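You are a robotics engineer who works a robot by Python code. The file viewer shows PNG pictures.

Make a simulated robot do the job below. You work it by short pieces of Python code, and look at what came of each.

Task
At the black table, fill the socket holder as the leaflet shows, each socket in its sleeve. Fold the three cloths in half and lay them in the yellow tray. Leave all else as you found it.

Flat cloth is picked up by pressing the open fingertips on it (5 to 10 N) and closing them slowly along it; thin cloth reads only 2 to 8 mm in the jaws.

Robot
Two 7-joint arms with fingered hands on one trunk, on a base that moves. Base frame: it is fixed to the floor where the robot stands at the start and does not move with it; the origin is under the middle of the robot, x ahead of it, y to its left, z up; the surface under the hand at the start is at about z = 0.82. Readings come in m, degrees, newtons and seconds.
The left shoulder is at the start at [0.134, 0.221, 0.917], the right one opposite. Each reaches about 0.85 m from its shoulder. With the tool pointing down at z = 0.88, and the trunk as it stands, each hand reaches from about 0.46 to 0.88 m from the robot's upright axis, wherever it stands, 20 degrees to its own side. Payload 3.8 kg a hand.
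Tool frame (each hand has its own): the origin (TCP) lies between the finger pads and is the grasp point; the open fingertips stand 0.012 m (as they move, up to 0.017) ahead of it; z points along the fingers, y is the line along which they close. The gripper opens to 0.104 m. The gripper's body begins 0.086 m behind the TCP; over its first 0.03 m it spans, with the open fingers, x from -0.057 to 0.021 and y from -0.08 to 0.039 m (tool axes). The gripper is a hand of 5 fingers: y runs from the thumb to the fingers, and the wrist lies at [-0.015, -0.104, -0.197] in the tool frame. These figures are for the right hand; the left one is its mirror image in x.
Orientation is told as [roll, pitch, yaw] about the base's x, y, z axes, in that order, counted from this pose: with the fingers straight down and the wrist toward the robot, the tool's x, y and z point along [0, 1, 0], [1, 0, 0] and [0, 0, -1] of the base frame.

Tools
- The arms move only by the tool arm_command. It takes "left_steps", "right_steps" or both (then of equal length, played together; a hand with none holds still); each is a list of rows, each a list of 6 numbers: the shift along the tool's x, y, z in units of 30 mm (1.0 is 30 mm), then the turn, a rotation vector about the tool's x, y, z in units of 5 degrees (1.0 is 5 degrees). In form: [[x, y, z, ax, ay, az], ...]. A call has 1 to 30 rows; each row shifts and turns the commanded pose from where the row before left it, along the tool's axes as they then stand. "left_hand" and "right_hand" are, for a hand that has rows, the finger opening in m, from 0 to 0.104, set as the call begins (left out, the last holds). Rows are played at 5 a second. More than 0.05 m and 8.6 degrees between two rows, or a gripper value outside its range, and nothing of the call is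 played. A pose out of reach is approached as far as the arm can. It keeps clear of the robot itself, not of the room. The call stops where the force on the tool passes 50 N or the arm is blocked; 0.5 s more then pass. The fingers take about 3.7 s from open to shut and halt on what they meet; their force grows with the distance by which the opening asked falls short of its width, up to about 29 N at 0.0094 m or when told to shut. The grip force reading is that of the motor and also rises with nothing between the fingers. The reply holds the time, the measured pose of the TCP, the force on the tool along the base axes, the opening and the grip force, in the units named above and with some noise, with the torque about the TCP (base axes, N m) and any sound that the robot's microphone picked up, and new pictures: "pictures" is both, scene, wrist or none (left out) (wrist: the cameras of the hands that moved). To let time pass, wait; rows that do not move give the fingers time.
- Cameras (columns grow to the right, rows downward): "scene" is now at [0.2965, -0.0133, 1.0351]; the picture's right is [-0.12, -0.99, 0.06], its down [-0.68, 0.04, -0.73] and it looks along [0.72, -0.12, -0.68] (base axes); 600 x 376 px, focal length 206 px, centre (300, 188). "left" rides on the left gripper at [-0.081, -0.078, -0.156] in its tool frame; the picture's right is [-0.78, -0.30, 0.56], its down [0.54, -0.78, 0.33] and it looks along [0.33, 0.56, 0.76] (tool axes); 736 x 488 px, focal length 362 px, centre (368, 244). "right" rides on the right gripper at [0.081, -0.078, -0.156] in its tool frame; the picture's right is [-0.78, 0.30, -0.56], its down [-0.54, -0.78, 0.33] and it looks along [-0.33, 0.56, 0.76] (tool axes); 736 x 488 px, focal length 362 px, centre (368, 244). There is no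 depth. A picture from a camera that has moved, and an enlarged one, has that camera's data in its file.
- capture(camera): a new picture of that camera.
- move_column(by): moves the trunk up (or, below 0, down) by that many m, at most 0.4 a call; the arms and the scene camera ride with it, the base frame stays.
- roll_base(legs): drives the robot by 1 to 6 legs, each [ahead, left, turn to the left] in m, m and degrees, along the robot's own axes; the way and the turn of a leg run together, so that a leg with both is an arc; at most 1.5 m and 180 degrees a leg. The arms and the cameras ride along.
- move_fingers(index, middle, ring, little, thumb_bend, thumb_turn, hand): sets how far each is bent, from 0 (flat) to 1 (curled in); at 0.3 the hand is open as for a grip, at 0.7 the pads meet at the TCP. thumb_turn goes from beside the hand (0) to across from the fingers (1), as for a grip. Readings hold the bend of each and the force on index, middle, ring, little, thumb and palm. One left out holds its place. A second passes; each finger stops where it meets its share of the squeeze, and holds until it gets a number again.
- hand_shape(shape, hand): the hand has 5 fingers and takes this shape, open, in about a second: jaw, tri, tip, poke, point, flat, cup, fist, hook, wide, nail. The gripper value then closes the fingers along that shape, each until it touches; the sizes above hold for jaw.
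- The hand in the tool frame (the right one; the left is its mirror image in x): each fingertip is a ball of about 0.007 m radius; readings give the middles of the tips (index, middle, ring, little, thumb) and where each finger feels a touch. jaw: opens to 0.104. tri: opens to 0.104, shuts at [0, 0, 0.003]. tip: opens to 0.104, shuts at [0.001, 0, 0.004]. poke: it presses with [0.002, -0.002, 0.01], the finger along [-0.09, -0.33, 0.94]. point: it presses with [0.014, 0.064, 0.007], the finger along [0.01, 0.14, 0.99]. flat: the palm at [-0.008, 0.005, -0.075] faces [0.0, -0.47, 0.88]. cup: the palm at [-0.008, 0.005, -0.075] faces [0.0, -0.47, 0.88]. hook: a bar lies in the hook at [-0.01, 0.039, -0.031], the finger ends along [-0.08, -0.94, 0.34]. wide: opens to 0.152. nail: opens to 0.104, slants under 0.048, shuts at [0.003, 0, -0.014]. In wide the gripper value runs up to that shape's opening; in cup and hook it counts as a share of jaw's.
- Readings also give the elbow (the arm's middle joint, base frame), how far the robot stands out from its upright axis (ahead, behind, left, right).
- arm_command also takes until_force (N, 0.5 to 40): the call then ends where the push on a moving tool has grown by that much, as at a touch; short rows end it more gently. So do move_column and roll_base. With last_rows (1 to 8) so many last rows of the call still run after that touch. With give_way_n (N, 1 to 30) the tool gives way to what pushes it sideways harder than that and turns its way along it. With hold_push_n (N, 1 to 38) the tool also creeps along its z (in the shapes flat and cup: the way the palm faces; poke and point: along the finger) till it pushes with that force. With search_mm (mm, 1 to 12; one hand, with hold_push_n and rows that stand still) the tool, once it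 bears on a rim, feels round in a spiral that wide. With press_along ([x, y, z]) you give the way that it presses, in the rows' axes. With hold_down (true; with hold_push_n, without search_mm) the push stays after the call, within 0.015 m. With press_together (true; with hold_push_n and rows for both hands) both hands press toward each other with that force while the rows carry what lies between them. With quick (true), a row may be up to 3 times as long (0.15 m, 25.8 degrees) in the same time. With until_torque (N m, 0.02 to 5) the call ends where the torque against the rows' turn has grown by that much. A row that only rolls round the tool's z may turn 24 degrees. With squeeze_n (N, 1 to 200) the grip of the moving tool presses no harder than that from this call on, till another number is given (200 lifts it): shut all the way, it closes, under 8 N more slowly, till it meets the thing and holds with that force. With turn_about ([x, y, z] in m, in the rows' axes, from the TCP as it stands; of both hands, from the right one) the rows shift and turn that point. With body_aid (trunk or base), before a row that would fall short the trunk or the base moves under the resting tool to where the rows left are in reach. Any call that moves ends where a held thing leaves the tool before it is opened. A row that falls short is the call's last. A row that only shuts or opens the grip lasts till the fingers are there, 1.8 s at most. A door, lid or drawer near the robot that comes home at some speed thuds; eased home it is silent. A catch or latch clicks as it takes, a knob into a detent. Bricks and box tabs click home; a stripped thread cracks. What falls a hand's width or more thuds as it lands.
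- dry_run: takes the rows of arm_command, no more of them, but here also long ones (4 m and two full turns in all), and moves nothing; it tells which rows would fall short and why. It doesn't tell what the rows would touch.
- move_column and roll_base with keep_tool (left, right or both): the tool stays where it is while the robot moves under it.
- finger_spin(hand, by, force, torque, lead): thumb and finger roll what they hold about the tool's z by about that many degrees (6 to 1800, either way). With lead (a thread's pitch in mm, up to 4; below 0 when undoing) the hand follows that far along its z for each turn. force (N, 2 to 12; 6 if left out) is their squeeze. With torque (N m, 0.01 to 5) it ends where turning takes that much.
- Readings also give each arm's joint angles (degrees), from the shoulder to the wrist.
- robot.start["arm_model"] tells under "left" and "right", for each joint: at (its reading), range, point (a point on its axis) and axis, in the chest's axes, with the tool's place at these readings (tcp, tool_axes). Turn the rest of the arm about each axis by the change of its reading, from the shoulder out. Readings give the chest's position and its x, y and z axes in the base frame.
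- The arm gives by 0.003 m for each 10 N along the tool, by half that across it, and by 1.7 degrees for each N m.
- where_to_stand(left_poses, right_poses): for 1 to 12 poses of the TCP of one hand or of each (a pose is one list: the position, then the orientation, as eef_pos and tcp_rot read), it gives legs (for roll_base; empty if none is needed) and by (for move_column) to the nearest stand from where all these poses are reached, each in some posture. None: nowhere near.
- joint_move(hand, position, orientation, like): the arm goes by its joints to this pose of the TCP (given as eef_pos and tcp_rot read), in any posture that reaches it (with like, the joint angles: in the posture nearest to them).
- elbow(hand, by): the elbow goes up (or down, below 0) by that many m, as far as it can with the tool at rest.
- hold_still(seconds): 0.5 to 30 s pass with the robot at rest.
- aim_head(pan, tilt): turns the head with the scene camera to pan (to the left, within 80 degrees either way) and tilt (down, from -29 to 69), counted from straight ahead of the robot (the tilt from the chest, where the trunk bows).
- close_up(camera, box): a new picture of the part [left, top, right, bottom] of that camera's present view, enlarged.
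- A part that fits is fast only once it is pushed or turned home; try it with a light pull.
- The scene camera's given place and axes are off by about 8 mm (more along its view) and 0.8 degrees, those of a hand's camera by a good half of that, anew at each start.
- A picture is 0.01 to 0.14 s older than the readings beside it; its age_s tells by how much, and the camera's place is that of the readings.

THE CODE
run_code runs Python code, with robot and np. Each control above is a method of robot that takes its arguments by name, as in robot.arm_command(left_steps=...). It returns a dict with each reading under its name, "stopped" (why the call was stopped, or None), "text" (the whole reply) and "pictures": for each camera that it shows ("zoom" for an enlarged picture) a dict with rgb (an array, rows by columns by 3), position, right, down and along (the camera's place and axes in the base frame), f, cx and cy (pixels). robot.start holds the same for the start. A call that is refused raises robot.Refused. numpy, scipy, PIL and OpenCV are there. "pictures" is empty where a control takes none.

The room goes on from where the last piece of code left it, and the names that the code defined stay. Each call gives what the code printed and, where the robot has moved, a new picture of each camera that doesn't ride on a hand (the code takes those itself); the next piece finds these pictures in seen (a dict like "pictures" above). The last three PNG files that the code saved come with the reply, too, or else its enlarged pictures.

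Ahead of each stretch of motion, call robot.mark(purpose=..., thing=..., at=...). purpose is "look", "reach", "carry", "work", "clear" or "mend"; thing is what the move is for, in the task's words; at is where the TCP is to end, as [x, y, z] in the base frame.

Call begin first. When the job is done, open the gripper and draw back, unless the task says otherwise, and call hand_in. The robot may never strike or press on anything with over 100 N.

Request:
begin()

```text
The code runs in /workdir/runs/start0.
t: 0.0
left_eef_pos: [0.4323, 0.2517, 1.0067]
left_tcp_rot: [-0.2, 0.0, 0.7]
left_wrist_force: [0.0, 0.0, 0.0]
left_wrist_torque: [0.0, 0.0, 0.0]
left_opening: 0.1037
left_grip_force: 0.1
left_shape: jaw
left_bend: [0.3, 0.3, 0.3, 0.3, 0.3, 0.97]
left_finger forces: [0.0, 0.0, 0.1, 0.0, 0.1, 0.0]
left_fingertips: [[-0.0061, 0.0586, 0.0034], [0.0113, 0.0591, 0.0037], [0.0284, 0.0603, -0.0002], [0.0434, 0.0567, -0.0193], [0.0002, -0.058, 0.002]]
left_joint angles: [158.4, 73.6, -74.8, 123.1, 102.3, -106.1, 52.0]
left_elbow: [0.2111, 0.4931, 0.9959]
right_eef_pos: [0.476, -0.1421, 1.0149]
right_tcp_rot: [-0.3, -0.1, -0.2]
right_wrist_force: [0.0, 0.0, 0.0]
right_wrist_torque: [0.0, 0.0, 0.0]
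right_opening: 0.1037
right_grip_force: 0.1
right_shape: jaw
right_bend: [0.3, 0.3, 0.3, 0.3, 0.3, 0.97]
right_finger forces: [0.0, 0.0, 0.1, 0.1, 0.1, 0.1]
right_fingertips: [[0.006, 0.0584, 0.003], [-0.0106, 0.0591, 0.0044], [-0.0281, 0.0594, -0.0005], [-0.0432, 0.0569, -0.0195], [-0.0002, -0.0591, 0.0019]]
right_joint angles: [154.6, 51.2, -75.4, 115.1, -82.8, 104.0, -115.3]
right_elbow: [0.2909, -0.4309, 1.0501]
trunk travel left (down, up): [-0.035, 0.421]
robot x, y, heading: [0.0025, 0.0002, 0.1]
stands out: [0.55, 0.32, 0.56, 0.5]
chest position: [0.0989, 0.0, 0.9345]
chest axes: [[0.8963, 0.0, -0.4435], [0.0, 1.0, 0.0], [0.4435, 0.0, 0.8963]]
head pan, tilt: [-7.4, 16.8]
at 0 s; pictures: scene
```

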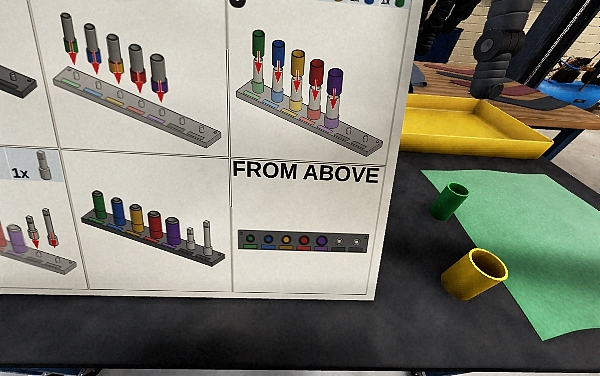

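```python
from PIL import Image
import os, json
print(os.getcwd())
print({k:(v if k not in('pictures','text') else '...') for k,v in robot.start.items()})
def save(p,name):
    Image.fromarray(np.asarray(p['rgb']).astype(np.uint8)).save(name)
def cap(c,name=None):
    r=robot.capture(camera=c); p=r['pictures'][c]
    if name: save(p,name)
    return p
L=cap('left','l.png'); R=cap('right','r.png')
print({k:v for k,v in L.items() if k!='rgb'})
```

```text
/workdir/runs/start0
{'stopped': None, 'text': '...', 't': 0.0, 'left_eef_pos': [0.4323, 0.2517, 1.0067], 'left_tcp_rot': [-0.2, 0.0, 0.7], 'left_wrist_force': [0.0, 0.0, 0.0], 'left_wrist_torque': [0.0, 0.0, 0.0], 'left_opening': 0.1037, 'left_grip_force': 0.1, 'left_shape': 'jaw', 'left_bend': [0.3, 0.3, 0.3, 0.3, 0.3, 0.97], 'left_finger forces': [0.0, 0.0, 0.1, 0.0, 0.1, 0.0], 'left_fingertips': [[-0.0061, 0.0586, 0.0034], [0.0113, 0.0591, 0.0037], [0.0284, 0.0603, -0.0002], [0.0434, 0.0567, -0.0193], [0.0002, -0.058, 0.002]], 'left_joint angles': [158.4, 73.6, -74.8, 123.1, 102.3, -106.1, 52.0], 'left_elbow': [0.2111, 0.4931, 0.9959], 'right_eef_pos': [0.476, -0.1421, 1.0149], 'right_tcp_rot': [-0.3, -0.1, -0.2], 'right_wrist_force': [0.0, 0.0, 0.0], 'right_wrist_torque': [0.0, 0.0, 0.0], 'right_opening': 0.1037, 'right_grip_force': 0.1, 'right_shape': 'jaw', 'right_bend': [0.3, 0.3, 0.3, 0.3, 0.3, 0.97], 'right_finger forces': [0.0, 0.0, 0.1, 0.1, 0.1, 0.1], 'right_fingertips': [[0.006, 0.0584, 0.003], [-0.0106, 0.0591, 0.0044], [-0.0281, 0.0594, -0.0005], [-0.0432, 0.0569, -0.0195], [-0.0002, -0.0591, 0.0019]], 'right_joint angles': [154.6, 51.2, -75.4, 115.1, -82.8, 104.0, -115.3], 'right_elbow': [0.2909, -0.4309, 1.0501], 'trunk travel left (down, up)': [-0.035, 0.421], 'robot x, y, heading': [0.0025, 0.0002, 0.1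], 'stands out': [0.55, 0.32, 0.56, 0.5], 'chest position': [0.0989, 0.0, 0.9345], 'chest axes': [[0.8963, 0.0, -0.4435], [0.0, 1.0, 0.0], [0.4435, 0.0, 0.8963]], 'head pan, tilt': [-7.4, 16.8], 'pictures': '...', 'arm_model': {'left': {'at': [158.37, 73.61, -74.79, 123.1, 102.3, -106.06, 52.0], 'range': [[-66.0, 170.0], [-23.0, 147.0], [-147.0, 147.0], [2.0, 144.0], [-164.0, 164.0], [-115.0, 115.0], [-172.0, 172.0]], 'point': [[0.0396, 0.152, 0.0001], [0.0396, 0.2211, 0.0001], [0.0487, 0.3051, 0.0231], [0.0728, 0.4932, 0.1051], [0.0795, 0.4336, 0.1961], [0.085, 0.2659, 0.343], [0.1341, 0.2661, 0.3184]], 'axis': [[0.0, -1.0, 0.0], [-0.9297, 0.0, 0.3683], [-0.1039, -0.9594, -0.2623], [0.9898, -0.074, -0.1213], [-0.0245, 0.752, -0.6587], [-0.3476, -0.6241, -0.6997], [-0.894, -0.0045, 0.4481]], 'slides': [False, False, False, False, False, False, False], 'tcp': [0.2663, 0.2515, 0.2129], 'tool_axes': [[-0.0089, 0.9999, -0.0077], [0.8958, 0.0114, 0.4442], [0.4443, -0.003, -0.8959]]}, 'right': {'at': [154.58, 51.21, -75.35, 115.07, -82.8, 104.04, -115.27], 'range': [[-66.0, 170.0], [-23.0, 147.0], [-147.0, 147.0], [2.0, 144.0], [-164.0, 164.0], [-115.0, 115.0], [-172.0, 172.0]], 'point': [[0.0396, -0.1521, 0.0001], [0.0396, -0.2211, 0.0001], [0.0631, -0.2894, 0.0497], [0.1209, -0.4308, 0.1887], [0.1264, -0.3518, 0.2637], [0.1202, -0.1557, 0.3697], [0.1694, -0.156, 0.3452]], 'axis': [[0.0, -1.0, 0.0], [0.9033, 0.0, -0.429], [0.2688, -0.7794, 0.5659], [-0.9585, -0.1584, 0.237], [-0.0278, 0.8793, 0.4754], [-0.4016, 0.4257, -0.8109], [0.8948, -0.0063, -0.4465]], 'slides': [False, False, False, False, False, False, False], 'tcp': [0.3017, -0.1421, 0.2397], 'tool_axes': [[0.005, 1.0, -0.004], [0.8951, -0.0027, 0.4459], [0.4459, -0.0058, -0.8951]]}}}
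{'position': array([0.3563, 0.1697, 1.1618]), 'right': array([-0.2883, -0.7806, -0.5546]), 'down': array([-0.7822,  0.526 , -0.3337]), 'along': array([ 0.5523,  0.3376, -0.7622]), 'f': 361.9, 'cx': 368.0, 'cy': 244.0, 'age_s': 0.03}
at 0 s; pictures: l.png, r.png
```

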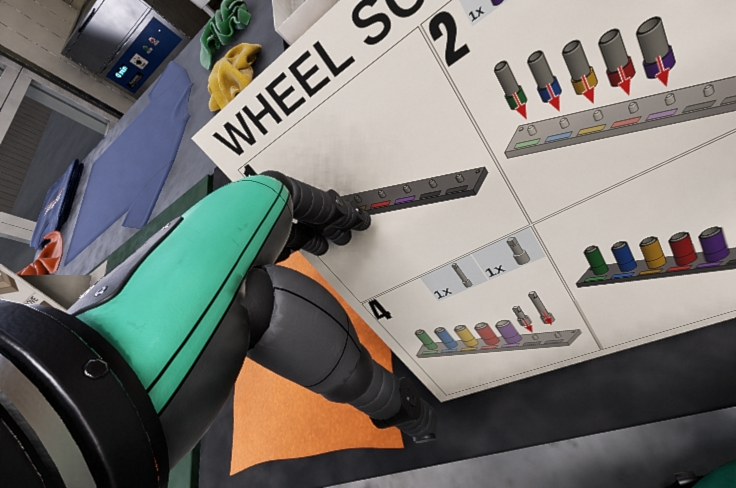

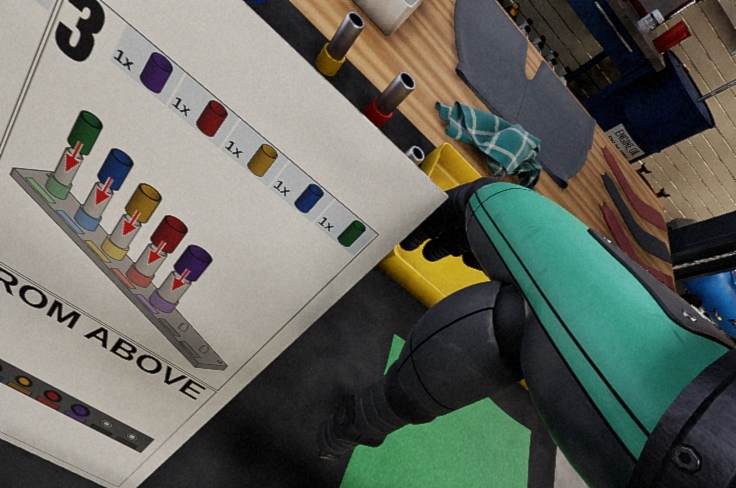

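```python
robot.mark(purpose="look",thing="black table",at=[0.476,-0.142,1.015])
r=robot.aim_head(pan=-40,tilt=8); A1=r['pictures']['scene']; save(A1,'a1.png')
r=robot.aim_head(pan=0,tilt=-8); A2=r['pictures']['scene']; save(A2,'a2.png')
r=robot.aim_head(pan=45,tilt=8); A3=r['pictures']['scene']; save(A3,'a3.png')
for p in (A1,A2,A3): print({k:v for k,v in p.items() if k!='rgb'})
```

```text
{'position': array([ 0.2824, -0.0661,  1.0599]), 'right': array([-0.5758, -0.7663,  0.285 ]), 'down': array([-0.5341,  0.0886, -0.8408]), 'along': array([ 0.6191, -0.6363, -0.4603]), 'f': 205.9, 'cx': 300.0, 'cy': 188.0, 'age_s': 0.021}
{'position': array([3.1010e-01, 2.0000e-04, 1.0772e+00]), 'right': array([ 1.2e-03, -1.0e+00, -6.0e-04]), 'down': array([-3.151e-01,  2.000e-04, -9.491e-01]), 'along': array([ 0.9491,  0.0014, -0.3151]), 'f': 205.9, 'cx': 300.0, 'cy': 188.0, 'age_s': 0.032}
{'position': array([0.277 , 0.0727, 1.0624]), 'right': array([ 0.6326, -0.7084, -0.313 ]), 'down': array([-0.5273, -0.0979, -0.844 ]), 'along': array([ 0.5673,  0.699 , -0.4355]), 'f': 205.9, 'cx': 300.0, 'cy': 188.0, 'age_s': 0.026}
at 4 s; pictures: scene, a1.png, a2.png, a3.png
```

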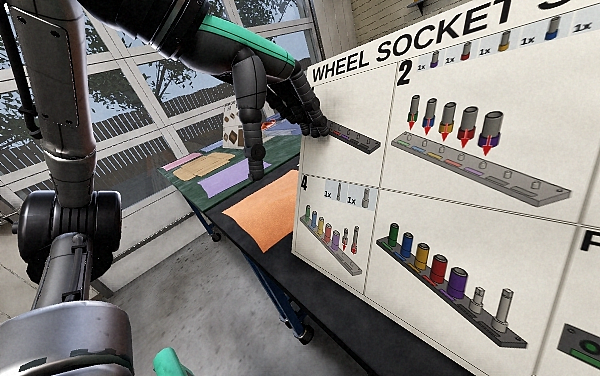

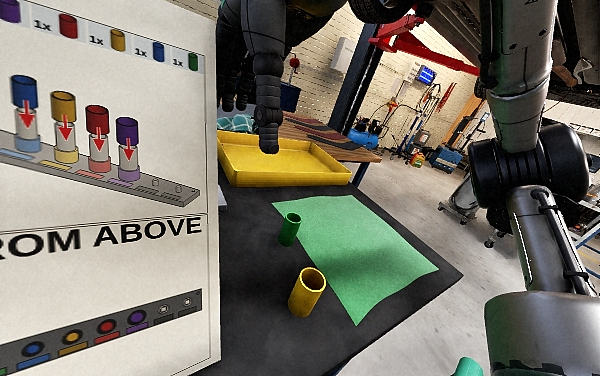

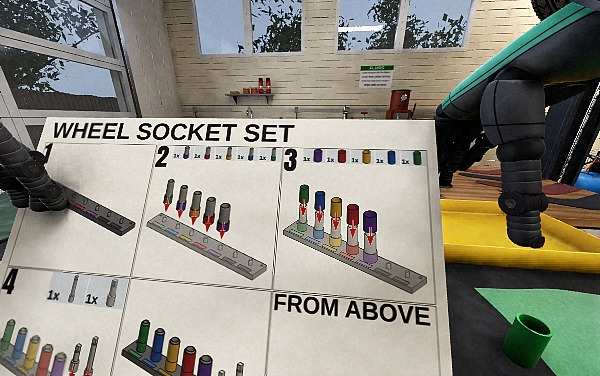

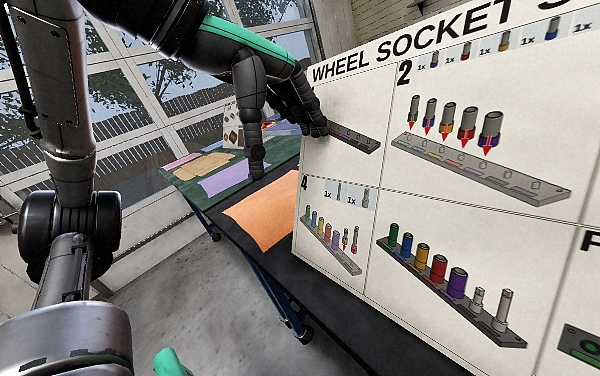

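```python
r=robot.aim_head(pan=12,tilt=6); A4=r['pictures']['scene']; save(A4,'a4.png')
def zoom(cam,box,name):
    r=robot.close_up(camera=cam,box=box); p=r['pictures']['zoom']; save(p,name); return p
```

```text
at 6 s; pictures: scene, a4.png
```

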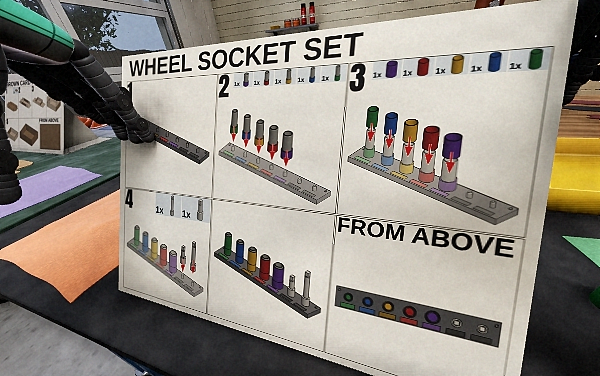

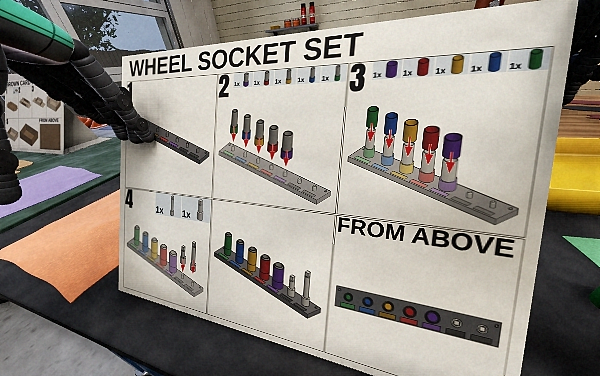

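```python
zoom('scene',[205,55,355,215],'z1.png');zoom('scene',[335,40,560,235],'z2.png');zoom('scene',[115,185,335,335],'z3.png')
```

```text
at 6 s; pictures: z1.png, z2.png, z3.png
```

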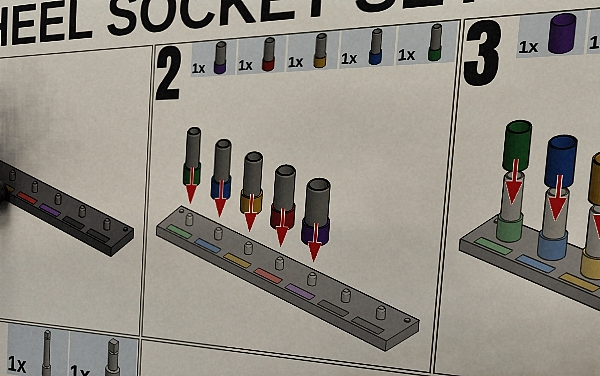

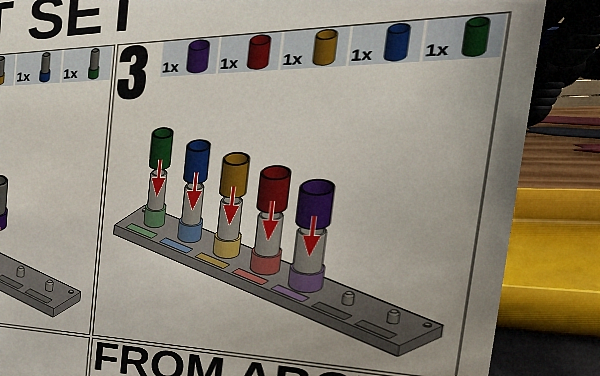

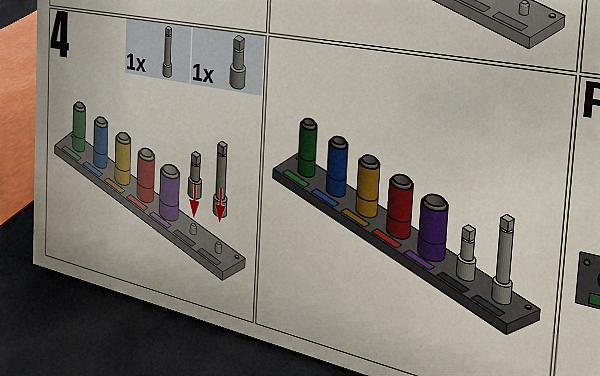

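```python
zoom('scene',[325,270,515,365],'z1.png');zoom('left',[300,130,520,260],'z2.png');zoom('left',[370,210,620,400],'z3.png')
```

```text
at 6 s; pictures: z1.png, z2.png, z3.png
```

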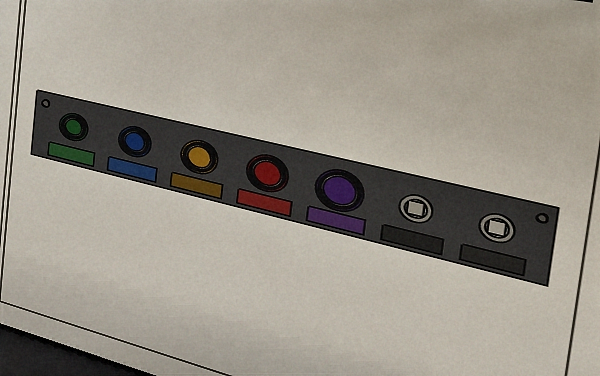

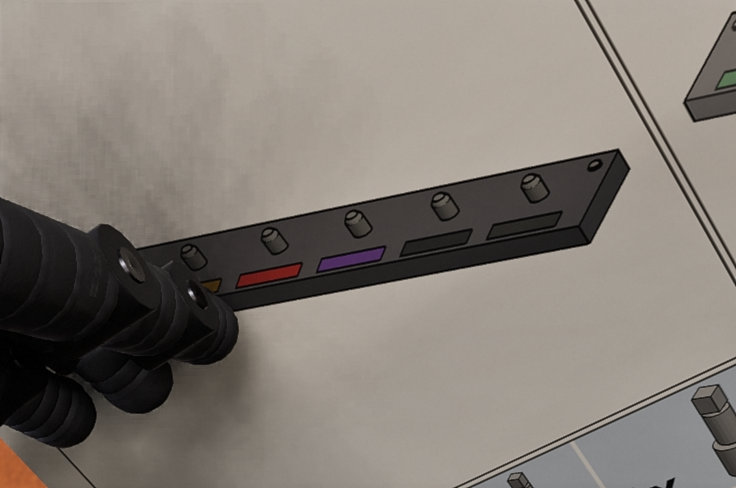

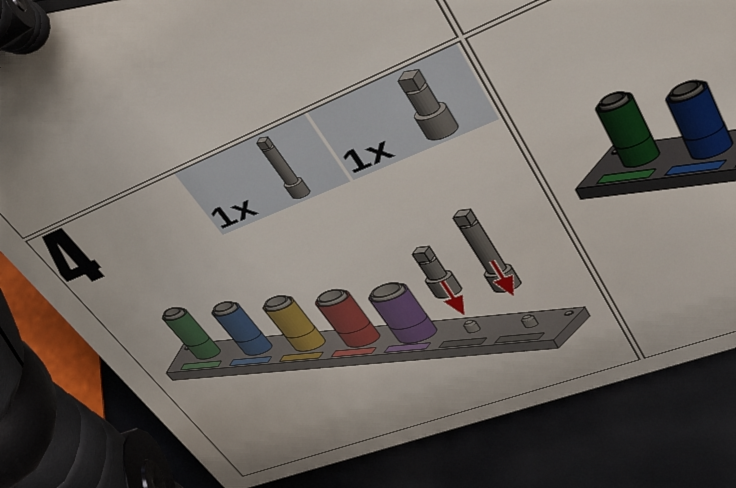

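```python
def ray(p,u,v):
    d=np.array(p['along'])+np.array(p['right'])*(u-p['cx'])/p['f']+np.array(p['down'])*(v-p['cy'])/p['f']
    return np.array(p['position']),d/np.linalg.norm(d)
def onz(p,u,v,z):
    o,d=ray(p,u,v); return o+d*(z-o[2])/d[2]
def tri(*obs):
    A=np.zeros((3,3));b=np.zeros(3);rs=[]
    for p,u,v in obs:
        o,d=ray(p,u,v);M=np.eye(3)-np.outer(d,d);A+=M;b+=M@o;rs.append((o,M))
    x=np.linalg.solve(A,b); return x,[round(float(np.linalg.norm(M@(x-o))),4) for o,M in rs]
def proj(p,X):
    d=np.array(X)-np.array(p['position']); z=d@np.array(p['along'])
    return np.array([p['cx']+p['f']*(d@np.array(p['right']))/z,p['cy']+p['f']*(d@np.array(p['down']))/z])
np.set_printoptions(precision=4,suppress=True)
S0=robot.start['pictures']['scene']
print('BL',tri((L,441,402),(A4,118,290),(A3,292,252)))
print('TL',tri((L,192,135),(A4,122,57),(A3,305,66)))
print('TR',tri((R,448,196),(A2,435,120)))
print('BR',tri((S0,374,299),(A1,221,360),(R,130,488)))
print(onz(S0,374,299,0.82),onz(A4,118,290,0.82))
```

```text
BL (array([0.4066, 0.3051, 0.8276]), [0.001, 0.0036, 0.0044])
TL (array([0.5516, 0.2911, 1.0785]), [0.0033, 0.0036, 0.0067])
TR (array([ 0.5126, -0.1276,  1.0768]), [0.0018, 0.0018])
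BR (array([ 0.3576, -0.1108,  0.8209]), [0.0049, 0.0057, 0.0025])
[ 0.3607 -0.1073  0.82  ] [0.4107 0.3093 0.82  ]
at 6 s; pictures: none, as the robot has not moved
```

```python
robot.mark(purpose="look",thing="black table",at=[0.476,-0.142,1.36])
r=robot.move_column(by=0.35); print(r['text'])
r=robot.aim_head(pan=0,tilt=45); B1=r['pictures']['scene']; save(B1,'b1.png')
print({k:v for k,v in B1.items() if k!='rgb'})
L2=cap('left','l.png'); R2=cap('right','r.png')
```

```text
t: 10.8
left_eef_pos: [0.4326, 0.2513, 1.3554]
left_tcp_rot: [-0.3, -0.2, 0.7]
left_wrist_force: [0.2, -0.1, 0.1]
left_wrist_torque: [0.02, 0.03, 0.0]
left_opening: 0.1037
left_grip_force: 0.0
left_shape: jaw
left_bend: [0.3, 0.3, 0.3, 0.3, 0.3, 0.97]
left_finger forces: [0.1, 0.0, 0.1, 0.1, 0.1, 0.0]
left_fingertips: [[-0.0061, 0.0586, 0.0034], [0.0113, 0.0591, 0.0037], [0.0284, 0.0603, -0.0002], [0.0434, 0.0567, -0.0193], [0.0002, -0.058, 0.002]]
left_joint angles: [93.2, 61.1, -49.0, 112.4, 78.2, -104.7, 44.5]
left_elbow: [0.1739, 0.4659, 1.3401]
right_eef_pos: [0.4772, -0.1422, 1.3641]
right_tcp_rot: [-0.5, -0.4, 0.0]
right_wrist_force: [0.3, 0.2, -0.1]
right_wrist_torque: [-0.03, 0.03, -0.02]
right_opening: 0.1037
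right_grip_force: 0.1
right_shape: jaw
right_bend: [0.3, 0.3, 0.3, 0.3, 0.3, 0.97]
right_finger forces: [0.0, 0.0, 0.1, 0.0, 0.0, 0.0]
right_fingertips: [[0.006, 0.0584, 0.003], [-0.0106, 0.0591, 0.0044], [-0.0281, 0.0594, -0.0005], [-0.0432, 0.0569, -0.0195], [-0.0002, -0.0591, 0.0019]]
right_joint angles: [109.7, 43.9, -70.6, 101.6, -102.0, 99.1, -125.8]
right_elbow: [0.2291, -0.404, 1.3981]
trunk travel left (down, up): [-0.385, 0.071]
robot x, y, heading: [0.0026, 0.0002, 0.1]
stands out: [0.55, 0.32, 0.54, 0.48]
chest position: [-0.0248, 0.0, 1.3144]
chest axes: [[0.9999, 0.0, -0.0156], [0.0, 1.0, 0.0], [0.0156, 0.0, 0.9999]]
head pan, tilt: [12.1, 5.9]
{'position': array([0.0951, 0.0002, 1.4422]), 'right': array([ 0.0012, -1.    ,  0.    ]), 'down': array([-0.7172, -0.0008, -0.6969]), 'along': array([ 0.6969,  0.0008, -0.7172]), 'f': 205.9, 'cx': 300.0, 'cy': 188.0, 'age_s': 0.048}
at 12 s; pictures: scene, b1.png, l.png, r.png
```

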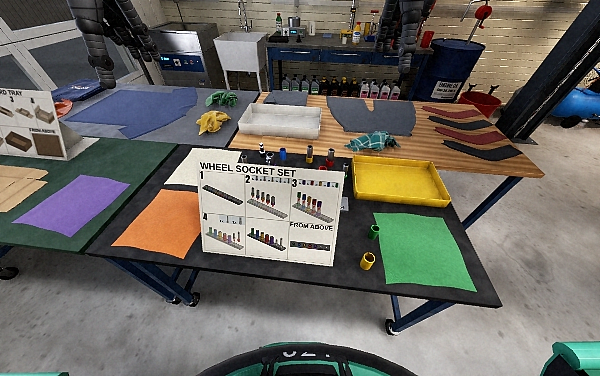

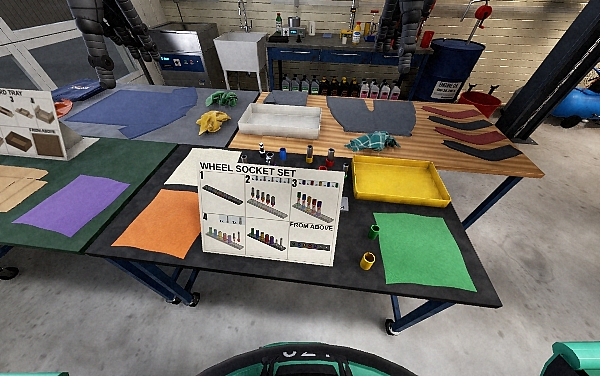

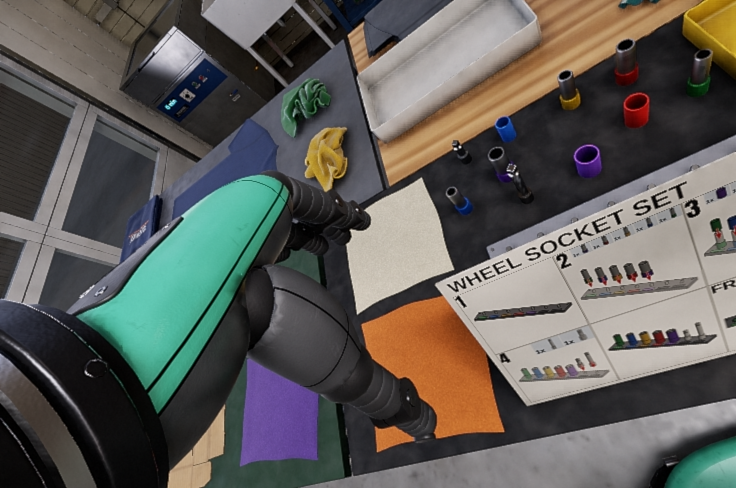

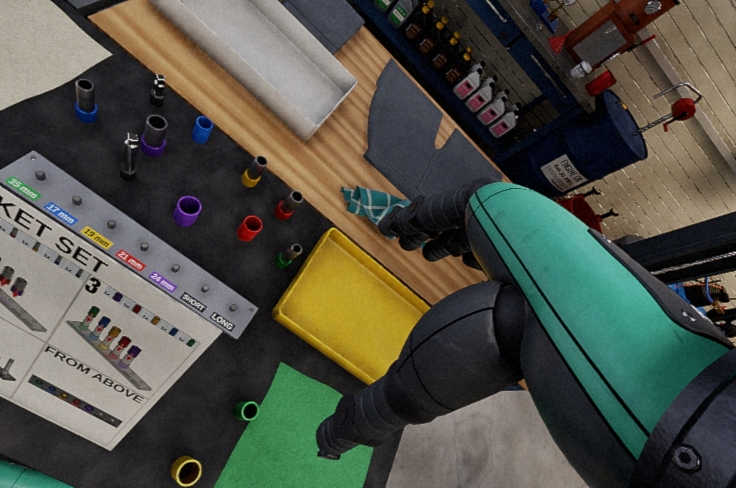

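```python
ZR1=zoom('right',[0,130,280,350],'z1.png');ZR2=zoom('right',[55,55,325,285],'z2.png');ZL1=zoom('left',[425,25,736,265],'z3.png')
for p in (ZR1,ZR2,ZL1): print({k:v for k,v in p.items() if k!='rgb'},p['rgb'].shape)
```

```text
{'position': array([ 0.3969, -0.0595,  1.5192]), 'right': array([ 0.2914, -0.7717,  0.5654]), 'down': array([-0.7754, -0.5367, -0.3328]), 'along': array([ 0.5603, -0.3414, -0.7547]), 'f': 802.8, 'cx': 816.3, 'cy': 252.9, 'age_s': 0.045} (488, 736, 3)
{'position': array([ 0.3969, -0.0595,  1.5192]), 'right': array([ 0.2914, -0.7717,  0.5654]), 'down': array([-0.7754, -0.5367, -0.3328]), 'along': array([ 0.5603, -0.3414, -0.7547]), 'f': 767.9, 'cx': 745.7, 'cy': 401.0, 'age_s': 0.045} (488, 736, 3)
{'position': array([0.3556, 0.1697, 1.5112]), 'right': array([-0.2853, -0.782 , -0.5542]), 'down': array([-0.7813,  0.5248, -0.3381]), 'along': array([ 0.5552,  0.3365, -0.7606]), 'f': 735.9, 'cx': -12.3, 'cy': 445.3, 'age_s': 0.043} (488, 736, 3)
at 12 s; pictures: z1.png, z2.png, z3.png
```

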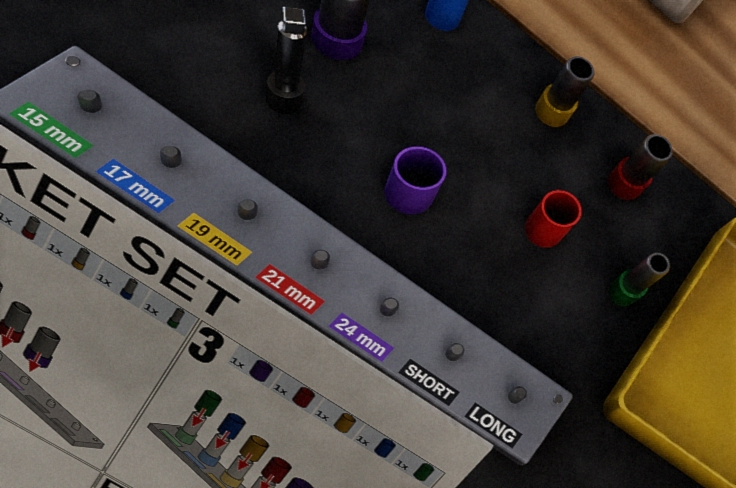

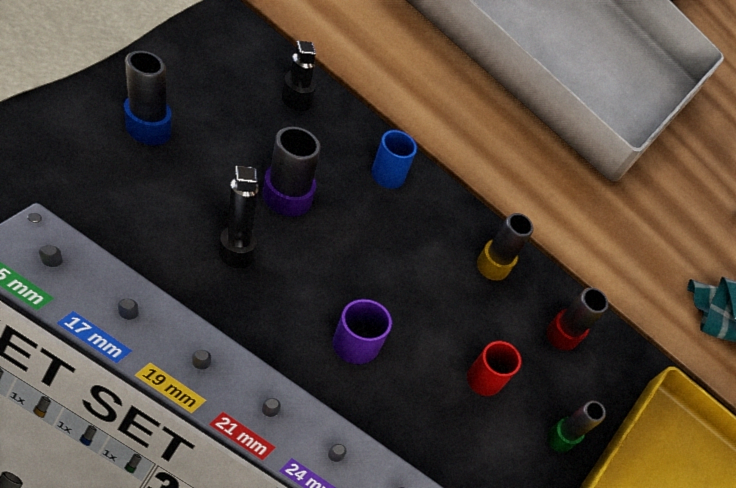

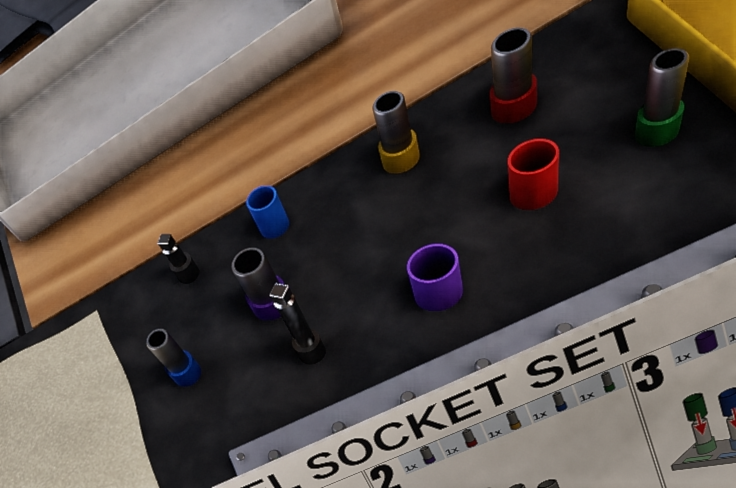

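```python
pts={'blueS':((146,62),(157,338)),'short':((306,48),(166,240)),'purpS':((297,142),(248,262)),'long':((245,174),(280,290)),'blueV':((399,143),(262,197)),'yelS':((519,225),(389,102)),'redS':((593,301),(512,40)),'grnS':((594,411),(670,59)),'purpV':((366,319),(434,262)),'redV':((502,357),(534,155)),'screw':((35,217),(241,457)),'corner':((36,203),(229,451))}
for k,(a,b) in pts.items(): print(k,tri((ZR2,*a),(ZL1,*b)))
for u,v in [(90,97),(171,153),(248,207),(321,257),(391,304),(456,350),(519,393)]: print(onz(ZR1,u,v,0.85))
print('holder',onz(ZR1,76,46,0.835),onz(ZR1,572,395,0.835),onz(ZR1,525,464,0.835))
for n,c in {'table':[(85,254),(501,306),(437,170),(178,146)],'orange':[(111,246),(182,259),(201,194),(161,189)],'green':[(373,213),(443,217),(476,291),(387,283)],'white':[(164,184),(192,148),(240,151)],'tray':[(353,157),(432,161),(451,198),(354,191)]}.items():
    print(n,[onz(B1,u,v,0.82 if n!='tray' else 0.86)[:2] for u,v in c])
print('grnV',tri((R2,251,410),(A2,531,325),(A1,292,217)),'yelV',tri((R2,189,472),(A1,312,279),(S0,489,264)))
```

```text
blueS (array([0.7843, 0.2266, 0.9162]), [0.0005, 0.0005])
short (array([0.8926, 0.1705, 0.9039]), [0.0022, 0.0022])
purpS (array([0.8018, 0.1212, 0.9129]), [0.001, 0.001])
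long (array([0.7282, 0.1176, 0.9527]), [0.0, 0.0])
blueV (array([0.8825, 0.0726, 0.8833]), [0.0019, 0.0019])
yelS (array([ 0.8653, -0.0529,  0.9096]), [0.0014, 0.0014])
redS (array([ 0.8426, -0.147 ,  0.9092]), [0.0009, 0.0009])
grnS (array([ 0.7443, -0.198 ,  0.9039]), [0.0006, 0.0006])
purpV (array([0.7151, 0.0027, 0.8812]), [0.0005, 0.0005])
redV (array([ 0.755 , -0.1058,  0.8769]), [0.0013, 0.0013])
screw (array([0.6647, 0.2223, 0.8458]), [0.0001, 0.0001])
corner (array([0.6748, 0.2286, 0.8471]), [0.0009, 0.0009])
[0.646  0.1972 0.85  ]
[0.6391 0.1386 0.85  ]
[0.6316 0.0793 0.85  ]
[0.6249 0.0204 0.85  ]
[ 0.6188 -0.0388  0.85  ]
[ 0.6111 -0.0978  0.85  ]
[ 0.6045 -0.1572  0.85  ]
holder [0.6794 0.2328 0.835 ] [ 0.629  -0.1994  0.835 ] [ 0.5607 -0.1918  0.835 ]
table [array([0.4032, 0.6913]), array([ 0.2551, -0.5436]), array([ 0.816 , -0.6298]), array([1.0067, 0.6424])]
orange [array([0.4314, 0.6258]), array([0.3868, 0.3729]), array([0.6649, 0.4065]), array([0.6931, 0.5838])]
green [array([ 0.5686, -0.2744]), array([ 0.5505, -0.5293]), array([ 0.2931, -0.4986]), array([ 0.3146, -0.2526])]
white [array([0.7229, 0.585 ]), array([0.9887, 0.5622]), array([0.9627, 0.3075])]
tray [array([ 0.8607, -0.2437]), array([ 0.8316, -0.5954]), array([ 0.609 , -0.5677]), array([ 0.6448, -0.2091])]
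grnV (array([ 0.4691, -0.258 ,  0.866 ]), [0.0073, 0.01, 0.003]) yelV (array([ 0.3636, -0.2146,  0.8651]), [0.0049, 0.004, 0.0064])
at 12 s; pictures: none, as the robot has not moved
```

```python
d=robot.dry_run(right_steps=[[0,5,5,0,0,0],[0,3,5,0,0,-6]]); print(d)
print(robot.where_to_stand(right_poses=[[0.8826,0.0726,0.875,0,0,0],[0.625,0.02,0.915,0,0,110]]))
r=robot.aim_head(pan=0,tilt=66); B2=r['pictures']['scene']
zoom('scene',[100,130,500,376],'z1.png')
```

```text
{'stopped': None, 'text': 'right hand would fall short: row 2 (row 2: joint 7 at its end (1 is at the shoulder); short by 0.052 m and 9.0 degrees; another posture of the arm reaches the last pose; with body_aid the robot looks for a place from which the rows are in reach)\nright fingertips at the last pose, as now bent (base frame): [[0.764, -0.11, 1.063], [0.773, -0.125, 1.062], [0.781, -0.139, 1.066], [0.787, -0.153, 1.085], [0.665, -0.174, 1.064]]', 'right hand would fall short': 'row 2 (row 2: joint 7 at its end (1 is at the shoulder); short by 0.052 m and 9.0 degrees; another posture of the arm reaches the last pose; with body_aid the robot looks for a place from which the rows are in reach)', 'right fingertips at the last pose, as now bent (base frame)': [[0.764, -0.11, 1.063], [0.773, -0.125, 1.062], [0.781, -0.139, 1.066], [0.787, -0.153, 1.085], [0.665, -0.174, 1.064]], 'pictures': {}}
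{'stopped': None, 'text': 'legs: [[0.225, 0.225, 0.0]]\nby: -0.2', 'legs': [[0.225, 0.225, 0.0]], 'by': -0.2, 'pictures': {}}
at 13 s; pictures: scene, z1.png
```

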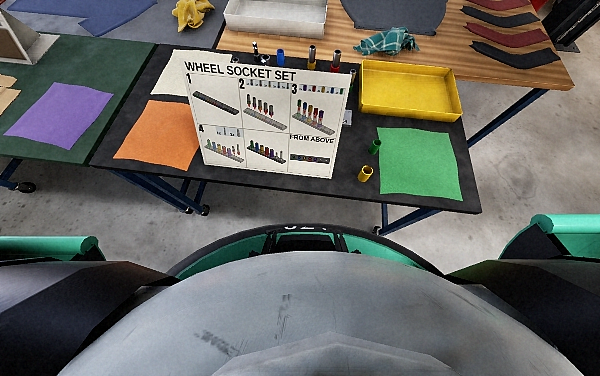

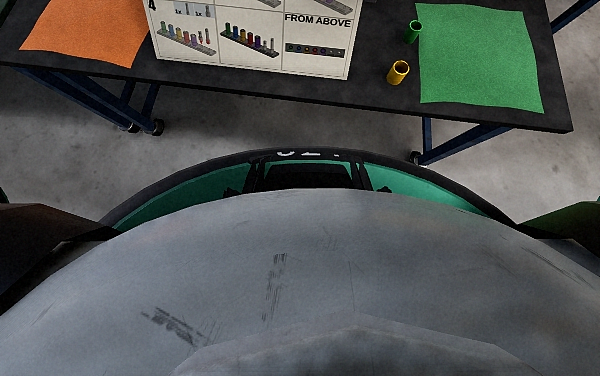

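```python
Zb=zoom('left',[600,390,736,488],'z1.png');Zc=zoom('right',[0,400,130,488],'z2.png');Zd=zoom('scene',[0,0,120,75],'z3.png')
print('casters',onz(B2,205,210,0.04),onz(B2,378,230,0.04),onz(B2,188,209,0.04), onz(B1,194,299,0.04),onz(B1,391,328,0.04))
print('base',onz(L2,660,470,0.25),onz(L2,736,432,0.25),onz(R2,0,457,0.25),onz(R2,75,487,0.25))
print('edge',onz(B2,89,165,0.825),onz(B2,481,210,0.825))
```

```text
casters [0.4895 0.6599 0.04  ] [ 0.352  -0.5204  0.04  ] [0.4966 0.7794 0.04  ] [0.4924 0.6612 0.04  ] [ 0.3421 -0.5198  0.04  ]
base [0.2108 0.1993 0.25  ] [0.2372 0.0132 0.25  ] [0.2368 0.0465 0.25  ] [ 0.2234 -0.1276  0.25  ]
edge [0.4021 0.6899 0.825 ] [ 0.2506 -0.5384  0.825 ]
at 13 s; pictures: z1.png, z2.png, z3.png
```

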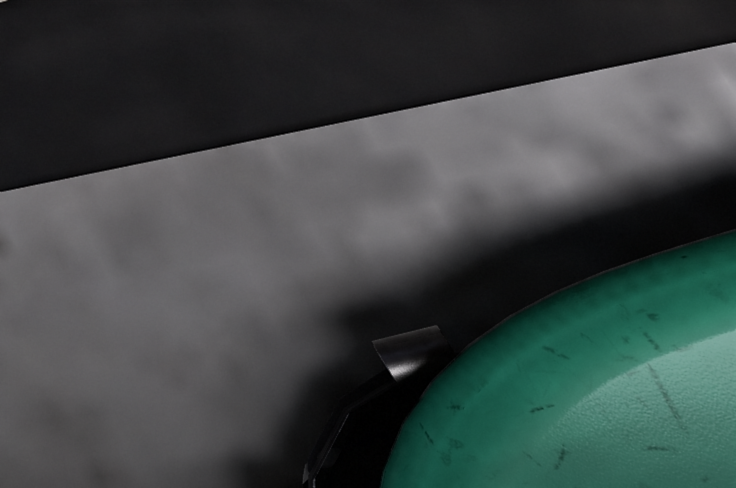

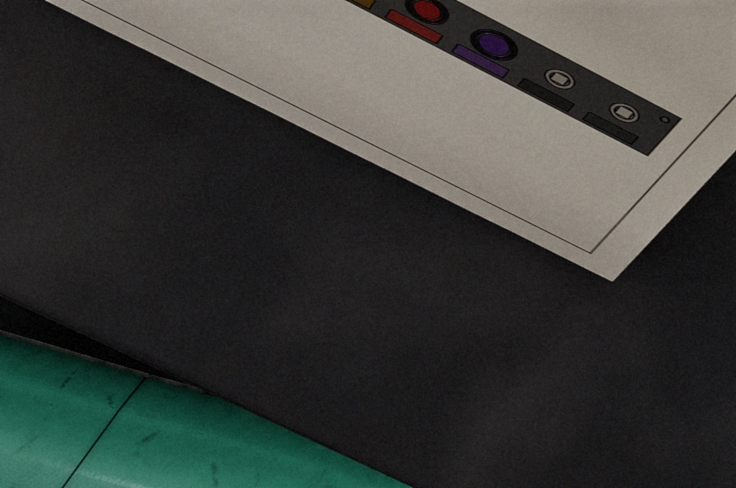

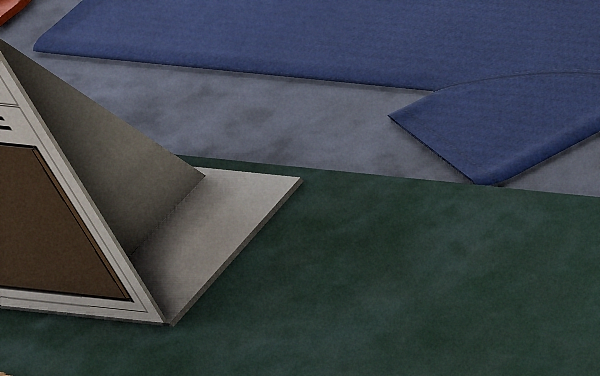

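```python
from scipy.spatial.transform import Rotation as Rot
from scipy.optimize import least_squares
AM=robot.start['arm_model']
R0=np.array([[0,1,0],[1,0,0],[0,0,-1.]]).T
def Rof(rpy): return Rot.from_euler('xyz',rpy,degrees=True).as_matrix()@R0
def rpyof(Rm): return Rot.from_matrix(Rm@R0.T).as_euler('xyz',degrees=True)
def rod(a,t):
    K=np.array([[0,-a[2],a[1]],[a[2],0,-a[0]],[-a[1],a[0],0]]); return np.eye(3)+np.sin(t)*K+(1-np.cos(t))*K@K
MOD={}
for h in('left','right'):
    m=AM[h]; ax=np.array(m['axis']); ax/=np.linalg.norm(ax,axis=1)[:,None]
    U,_,Vt=np.linalg.svd(np.array(m['tool_axes']).T)
    MOD[h]=dict(at=np.array(m['at']),rng=np.array(m['range']),pt=np.array(m['point']),ax=ax,tcp=np.array(m['tcp']),Rt=U@Vt)
def fk(h,q,chest):
    m=MOD[h]; Rm=chest[1].copy(); t=chest[0].copy(); P=[]
    for i in range(7):
        P.append(Rm@m['pt'][i]+t)
        Ri=rod(m['ax'][i],np.radians(q[i]-m['at'][i]))
        t=t+Rm@(m['pt'][i]-Ri@m['pt'][i]); Rm=Rm@Ri
    return Rm@m['tcp']+t,Rm@m['Rt'],np.array(P)
def chest_of(r): return np.array(r['chest position']),np.array(r['chest axes']).T
def state(): return robot.capture(camera='scene')
st=state(); print(st.keys())
st=robot.hold_still(seconds=0.5) if 'chest position' not in st else st
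for h in('left','right'):
    p,Rm,P=fk(h,st[h+'_joint angles'],chest_of(st)); print(p,st[h+'_eef_pos'],rpyof(Rm),st[h+'_tcp_rot'],P[3],st[h+'_elbow'],P[1],P[5],np.linalg.norm(P[3]-P[1]),np.linalg.norm(P[5]-P[3]))
```

```text
dict_keys(['stopped', 'text', 'taken', 'pictures'])
[0.4322 0.2511 1.3565] [0.4323, 0.2515, 1.3565] [-0.282  -0.2454  0.6998] [-0.3, -0.3, 0.7] [0.1744 0.4657 1.3403] [0.1739, 0.4659, 1.3401] [0.0142 0.2211 1.314 ] [0.3267 0.2658 1.5531] 0.2935408363163095 0.3292616830696181
[ 0.4759 -0.1422  1.3655] [0.4763, -0.1422, 1.3651] [-0.4735 -0.435   0.0187] [-0.5, -0.4, 0.0] [ 0.2283 -0.4035  1.3979] [0.229, -0.403, 1.398] [ 0.0142 -0.2211  1.314 ] [ 0.3699 -0.1556  1.562 ] 0.29352256722001036 0.3293068247113534
at 14 s; pictures: scene
```

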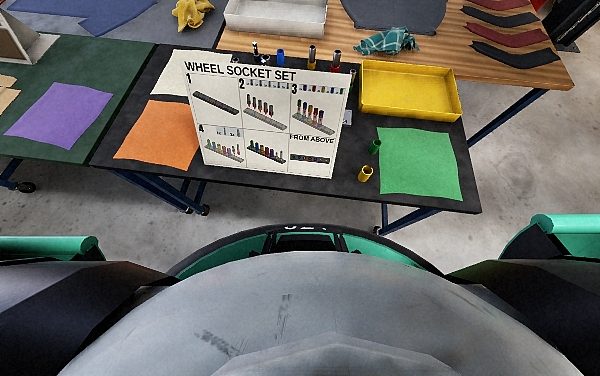

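```python
print('TL',tri((L,192,135),(L2,435,285),(A4,122,57),(B1,198,161)))
print('TR',tri((R,448,196),(R2,221,332),(A2,435,120),(B1,345,172)))
TA=np.radians(-6.9); RT=rod([0,0,1],TA)
def T2B(p): return RT@np.array(p,float)
def B2T(p): return RT.T@np.array(p,float)
LTL=np.array([0.5516,0.293,1.079]);LTR=np.array([0.508,-0.128,1.079]);LBL=np.array([0.4066,0.3051,0.826]);LBR=np.array([0.359,-0.111,0.826])
def leaf_pts():
    P=[]
    for s in np.linspace(0,1,43):
        t=LTL+(LTR-LTL)*s;b=LBL+(LBR-LBL)*s
        for w in np.linspace(0,1,25): P.append(t+(b-t)*w)
        if 0.1<s<0.9:
            for w in np.linspace(0,1,20): P.append(t+np.array([0.01*w,0,-0.25*w]))
    return np.array(P)
from scipy.spatial import cKDTree
LEAF=cKDTree(leaf_pts())
HS=[((0.0,0.045,-0.02),0.012),((-0.03,0.045,-0.02),0.015),((0.0,0.05,-0.055),0.022),((-0.035,0.05,-0.055),0.022),((0,-0.045,-0.02),0.013),((0.0,-0.048,-0.06),0.02),((-0.017,-0.02,-0.10),0.05),((0,-0.055,-0.10),0.027),((-0.015,-0.05,-0.128),0.045),((-0.015,-0.075,-0.16),0.047),((-0.015,-0.104,-0.197),0.055),((0.081,-0.078,-0.156),0.032),((0.05,-0.078,-0.156),0.025)]
def spheres(h,p,Rm,P):
    s=1 if h=='right' else -1
    C=[p+Rm@(np.array(c)*[s,1,1]) for c,r in HS]; Rr=[r for c,r in HS]
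    for w in np.linspace(0,1,9): C.append(P[5]+(P[3]-P[5])*w); Rr.append(0.045 if w<0.7 else 0.065)
    for w in np.linspace(0,1,6)[1:]: C.append(P[3]+(P[1]-P[3])*w); Rr.append(0.06)
    return np.array(C),np.array(Rr)
def clear(h,q,chest):
    p,Rm,P=fk(h,q,chest); C,Rr=spheres(h,p,Rm,P); d=LEAF.query(C)[0]-Rr; i=d.argmin(); return d[i],i
def mkchest(x,y,hd,hip):
    th=np.radians(np.interp(hip,[0.675,1.025,1.1],[26.3,0.9,0]))
    Rz=rod([0,0,1],np.radians(hd)); Ry=rod([0,1,0],th)
    return np.array([x,y,0])+Rz@(np.array([-0.032,0,hip])+Ry@[0,0,0.289]),Rz@Ry
def ik(h,p,Rm,chest,q0,w=0.002,ez=None):
    m=MOD[h]
    def f(q):
        pp,RR,P=fk(h,q,chest)
        e=[(pp-p)*100,Rot.from_matrix(RR@Rm.T).as_rotvec()*20,(q-q0)*w]
        if ez is not None: e.append([(P[3][2]-ez)*1.0])
        return np.concatenate(e)
    lo=m['rng'][:,0]+2;hi=m['rng'][:,1]-2
    s=least_squares(f,np.clip(q0,lo+.1,hi-.1),bounds=(lo,hi),max_nfev=40)
    pp,RR,P=fk(h,s.x,chest)
    return s.x,np.linalg.norm(pp-p),np.degrees(np.linalg.norm(Rot.from_matrix(RR@Rm.T).as_rotvec())),P
QL=np.array(st['left_joint angles']);QR=np.array(st['right_joint angles'])
IT={'blueS':(0.7843,0.2266,0.905),'short':(0.8926,0.1705,0.885),'purpS':(0.8018,0.1212,0.90),'long':(0.7282,0.1176,0.93),'blueV':(0.8825,0.0726,0.872),'yelS':(0.8653,-0.0529,0.90),'redS':(0.8426,-0.147,0.90),'grnS':(0.7443,-0.198,0.895),'purpV':(0.7151,0.0027,0.872),'redV':(0.755,-0.1058,0.868)}
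for k in IT: print(k,B2T(IT[k]))
for ub,hip in [(0.12,1.025),(0.18,1.025),(0.15,0.95),(0.2,0.95)]:
  print('--- u',ub,'hip',hip)
  for vb in (-0.15,0.1,0.35):
    b=T2B([ub,vb,0]); ch=mkchest(b[0],b[1],-6.9,hip)
    out=[]
    for psi in (-135,-110,-90,-70,70,90,110):
        q,e,a,P=ik('left',T2B([0.618,0.15,0.915]),Rof([0,0,psi-6.9]),ch,QL+[0,0,0,0,0,0,psi],w=0.0005,ez=1.4)
        out.append('%d: e%.0f c%.0f/%d'%(psi,e*1000+a,clear('left',q,ch)[0]*1000,clear('left',q,ch)[1]))
    print(vb,out)
```

```text
TL (array([0.5552, 0.2898, 1.0776]), [0.0004, 0.0009, 0.0002, 0.0006])
TR (array([ 0.5045, -0.1224,  1.0797]), [0.0037, 0.0039, 0.0033, 0.0042])
blueS [0.7514 0.3192 0.905 ]
short [0.8657 0.2765 0.885 ]
purpS [0.7814 0.2166 0.9   ]
long [0.7088 0.2042 0.93  ]
blueV [0.8674 0.1781 0.872 ]
yelS [0.8654 0.0514 0.9   ]
redS [ 0.8542 -0.0447  0.9   ]
grnS [ 0.7627 -0.1071  0.895 ]
purpV [0.7096 0.0886 0.872 ]
redV [ 0.7622 -0.0143  0.868 ]
--- u 0.12 hip 1.025
-0.15 ['-135: e0 c40/2', '-110: e0 c22/11', '-90: e0 c-10/11', '-70: e0 c-27/11', '70: e0 c6/10', '90: e0 c32/6', '110: e0 c27/3']
0.1 ['-135: e0 c40/2', '-110: e0 c22/11', '-90: e0 c-9/11', '-70: e0 c-27/11', '70: e0 c6/10', '90: e0 c32/6', '110: e0 c27/3']
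0.35 ['-135: e49 c6/2', '-110: e23 c-8/11', '-90: e3 c-13/11', '-70: e0 c-27/11', '70: e65 c-23/9', '90: e81 c-13/9', '110: e91 c-16/6']
--- u 0.18 hip 1.025
-0.15 ['-135: e0 c40/2', '-110: e0 c22/11', '-90: e0 c-10/11', '-70: e0 c-27/11', '70: e0 c6/10', '90: e0 c32/6', '110: e0 c27/3']
0.1 ['-135: e0 c40/2', '-110: e0 c22/11', '-90: e0 c-10/11', '-70: e0 c-27/11', '70: e0 c6/10', '90: e0 c32/6', '110: e1 c28/3']
0.35 ['-135: e21 c26/2', '-110: e0 c22/11', '-90: e0 c-9/11', '-70: e0 c-27/11', '70: e51 c-10/9', '90: e65 c4/9', '110: e74 c5/3']
--- u 0.15 hip 0.95
-0.15 ['-135: e0 c40/2', '-110: e0 c22/11', '-90: e0 c-10/11', '-70: e0 c-27/11', '70: e0 c6/10', '90: e0 c32/6', '110: e0 c27/3']
0.1 ['-135: e0 c40/2', '-110: e0 c22/11', '-90: e0 c-9/11', '-70: e0 c-27/11', '70: e0 c6/10', '90: e0 c32/6', '110: e10 c29/19']
0.35 ['-135: e11 c19/19', '-110: e0 c22/11', '-90: e0 c-10/11', '-70: e0 c-27/11', '70: e45 c-6/9', '90: e59 c7/9', '110: e69 c12/3']
--- u 0.2 hip 0.95
-0.15 ['-135: e0 c40/2', '-110: e0 c22/11', '-90: e0 c-10/11', '-70: e0 c-27/11', '70: e0 c6/10', '90: e0 c32/6', '110: e0 c27/3']
0.1 ['-135: e0 c40/2', '-110: e0 c22/11', '-90: e0 c-9/11', '-70: e0 c-27/11', '70: e0 c6/10', '90: e2 c34/19', '110: e4 c31/3']
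0.35 ['-135: e0 c40/2', '-110: e0 c22/11', '-90: e0 c-10/11', '-70: e0 c-27/11', '70: e37 c-2/19', '90: e49 c7/19', '110: e61 c-1/19']
at 14 s; pictures: none, as the robot has not moved
```

```python
def best(h,p,ch,psis,q0):
    res=[]
    for psi in psis:
        q,e,a,P=ik(h,np.array(p),Rof([0,0,psi-6.9]),ch,q0+[0,0,0,0,0,0,psi if h=='left' else -psi],w=0.0005)
        res.append((psi,e*1000+a,clear(h,q,ch)[0]*1000,q))
    return res
for ub,hip in [(0.12,1.025),(0.16,1.025),(0.2,1.025),(0.12,0.95),(0.16,0.95),(0.2,0.95),(0.12,0.88),(0.16,0.88)]:
  print('--- u',ub,'hip',hip)
  for k in ('short','blueV','yelS','redS'):
    t=B2T(IT[k]); out=[]
    for dv in (0,0.2):
        b=T2B([ub,t[1]-0.221+dv,0]); ch=mkchest(b[0],b[1],-6.9,hip)
        out+=['dv%.1f %d: e%.0f c%.0f el%.0f'%(dv,a,e,c,q[3]) for a,e,c,q in best('left',IT[k],ch,[0 if dv==0 else -20],QL)]
    print(k,out)
```

```text
--- u 0.12 hip 1.025
short ['dv0.0 0: e39 c33 el11', 'dv0.2 -20: e62 c31 el11']
blueV ['dv0.0 0: e45 c23 el11', 'dv0.2 -20: e68 c19 el11']
yelS ['dv0.0 0: e34 c42 el11', 'dv0.2 -20: e57 c37 el11']
redS ['dv0.0 0: e25 c41 el11', 'dv0.2 -20: e48 c36 el11']
--- u 0.16 hip 1.025
short ['dv0.0 0: e8 c30 el11', 'dv0.2 -20: e31 c36 el11']
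blueV ['dv0.0 0: e14 c22 el11', 'dv0.2 -20: e36 c23 el11']
yelS ['dv0.0 0: e4 c39 el11', 'dv0.2 -20: e26 c39 el11']
redS ['dv0.0 0: e0 c29 el27', 'dv0.2 -20: e18 c39 el11']
--- u 0.2 hip 1.025
short ['dv0.0 0: e0 c25 el45', 'dv0.2 -20: e1 c41 el11']
blueV ['dv0.0 0: e0 c17 el40', 'dv0.2 -20: e7 c28 el11']
yelS ['dv0.0 0: e0 c24 el48', 'dv0.2 -20: e0 c38 el24']
redS ['dv0.0 0: e0 c20 el54', 'dv0.2 -20: e0 c30 el35']
--- u 0.12 hip 0.95
short ['dv0.0 0: e0 c-9 el20', 'dv0.2 -20: e20 c4 el11']
blueV ['dv0.0 0: e2 c-10 el11', 'dv0.2 -20: e24 c-11 el11']
yelS ['dv0.0 0: e0 c-8 el27', 'dv0.2 -20: e17 c5 el11']
redS ['dv0.0 0: e0 c-14 el38', 'dv0.2 -20: e9 c6 el11']
--- u 0.16 hip 0.95
short ['dv0.0 0: e0 c-26 el53', 'dv0.2 -20: e0 c29 el33']
blueV ['dv0.0 0: e0 c-31 el50', 'dv0.2 -20: e0 c-12 el27']
yelS ['dv0.0 0: e0 c-20 el55', 'dv0.2 -20: e0 c4 el36']
redS ['dv0.0 0: e0 c-22 el60', 'dv0.2 -20: e0 c0 el44']
--- u 0.2 hip 0.95
short ['dv0.0 0: e0 c-8 el70', 'dv0.2 -20: e0 c72 el57']
blueV ['dv0.0 0: e0 c-30 el67', 'dv0.2 -20: e0 c-3 el54']
yelS ['dv0.0 0: e0 c-18 el71', 'dv0.2 -20: e0 c-9 el58']
redS ['dv0.0 0: e0 c-22 el75', 'dv0.2 -20: e0 c-21 el63']
--- u 0.12 hip 0.88
short ['dv0.0 0: e0 c-52 el53', 'dv0.2 -20: e0 c12 el33']
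blueV ['dv0.0 0: e0 c-54 el51', 'dv0.2 -20: e0 c-49 el29']
yelS ['dv0.0 0: e0 c-55 el54', 'dv0.2 -20: e0 c-42 el34']
redS ['dv0.0 0: e0 c-60 el59', 'dv0.2 -20: e0 c-48 el43']
--- u 0.16 hip 0.88
short ['dv0.0 0: e0 c-22 el70', 'dv0.2 -20: e0 c64 el57']
blueV ['dv0.0 0: e0 c-58 el69', 'dv0.2 -20: e0 c-21 el55']
yelS ['dv0.0 0: e0 c-53 el71', 'dv0.2 -20: e0 c-55 el58']
redS ['dv0.0 0: e0 c-53 el75', 'dv0.2 -20: e0 c-48 el63']
at 14 s; pictures: none, as the robot has not moved
```

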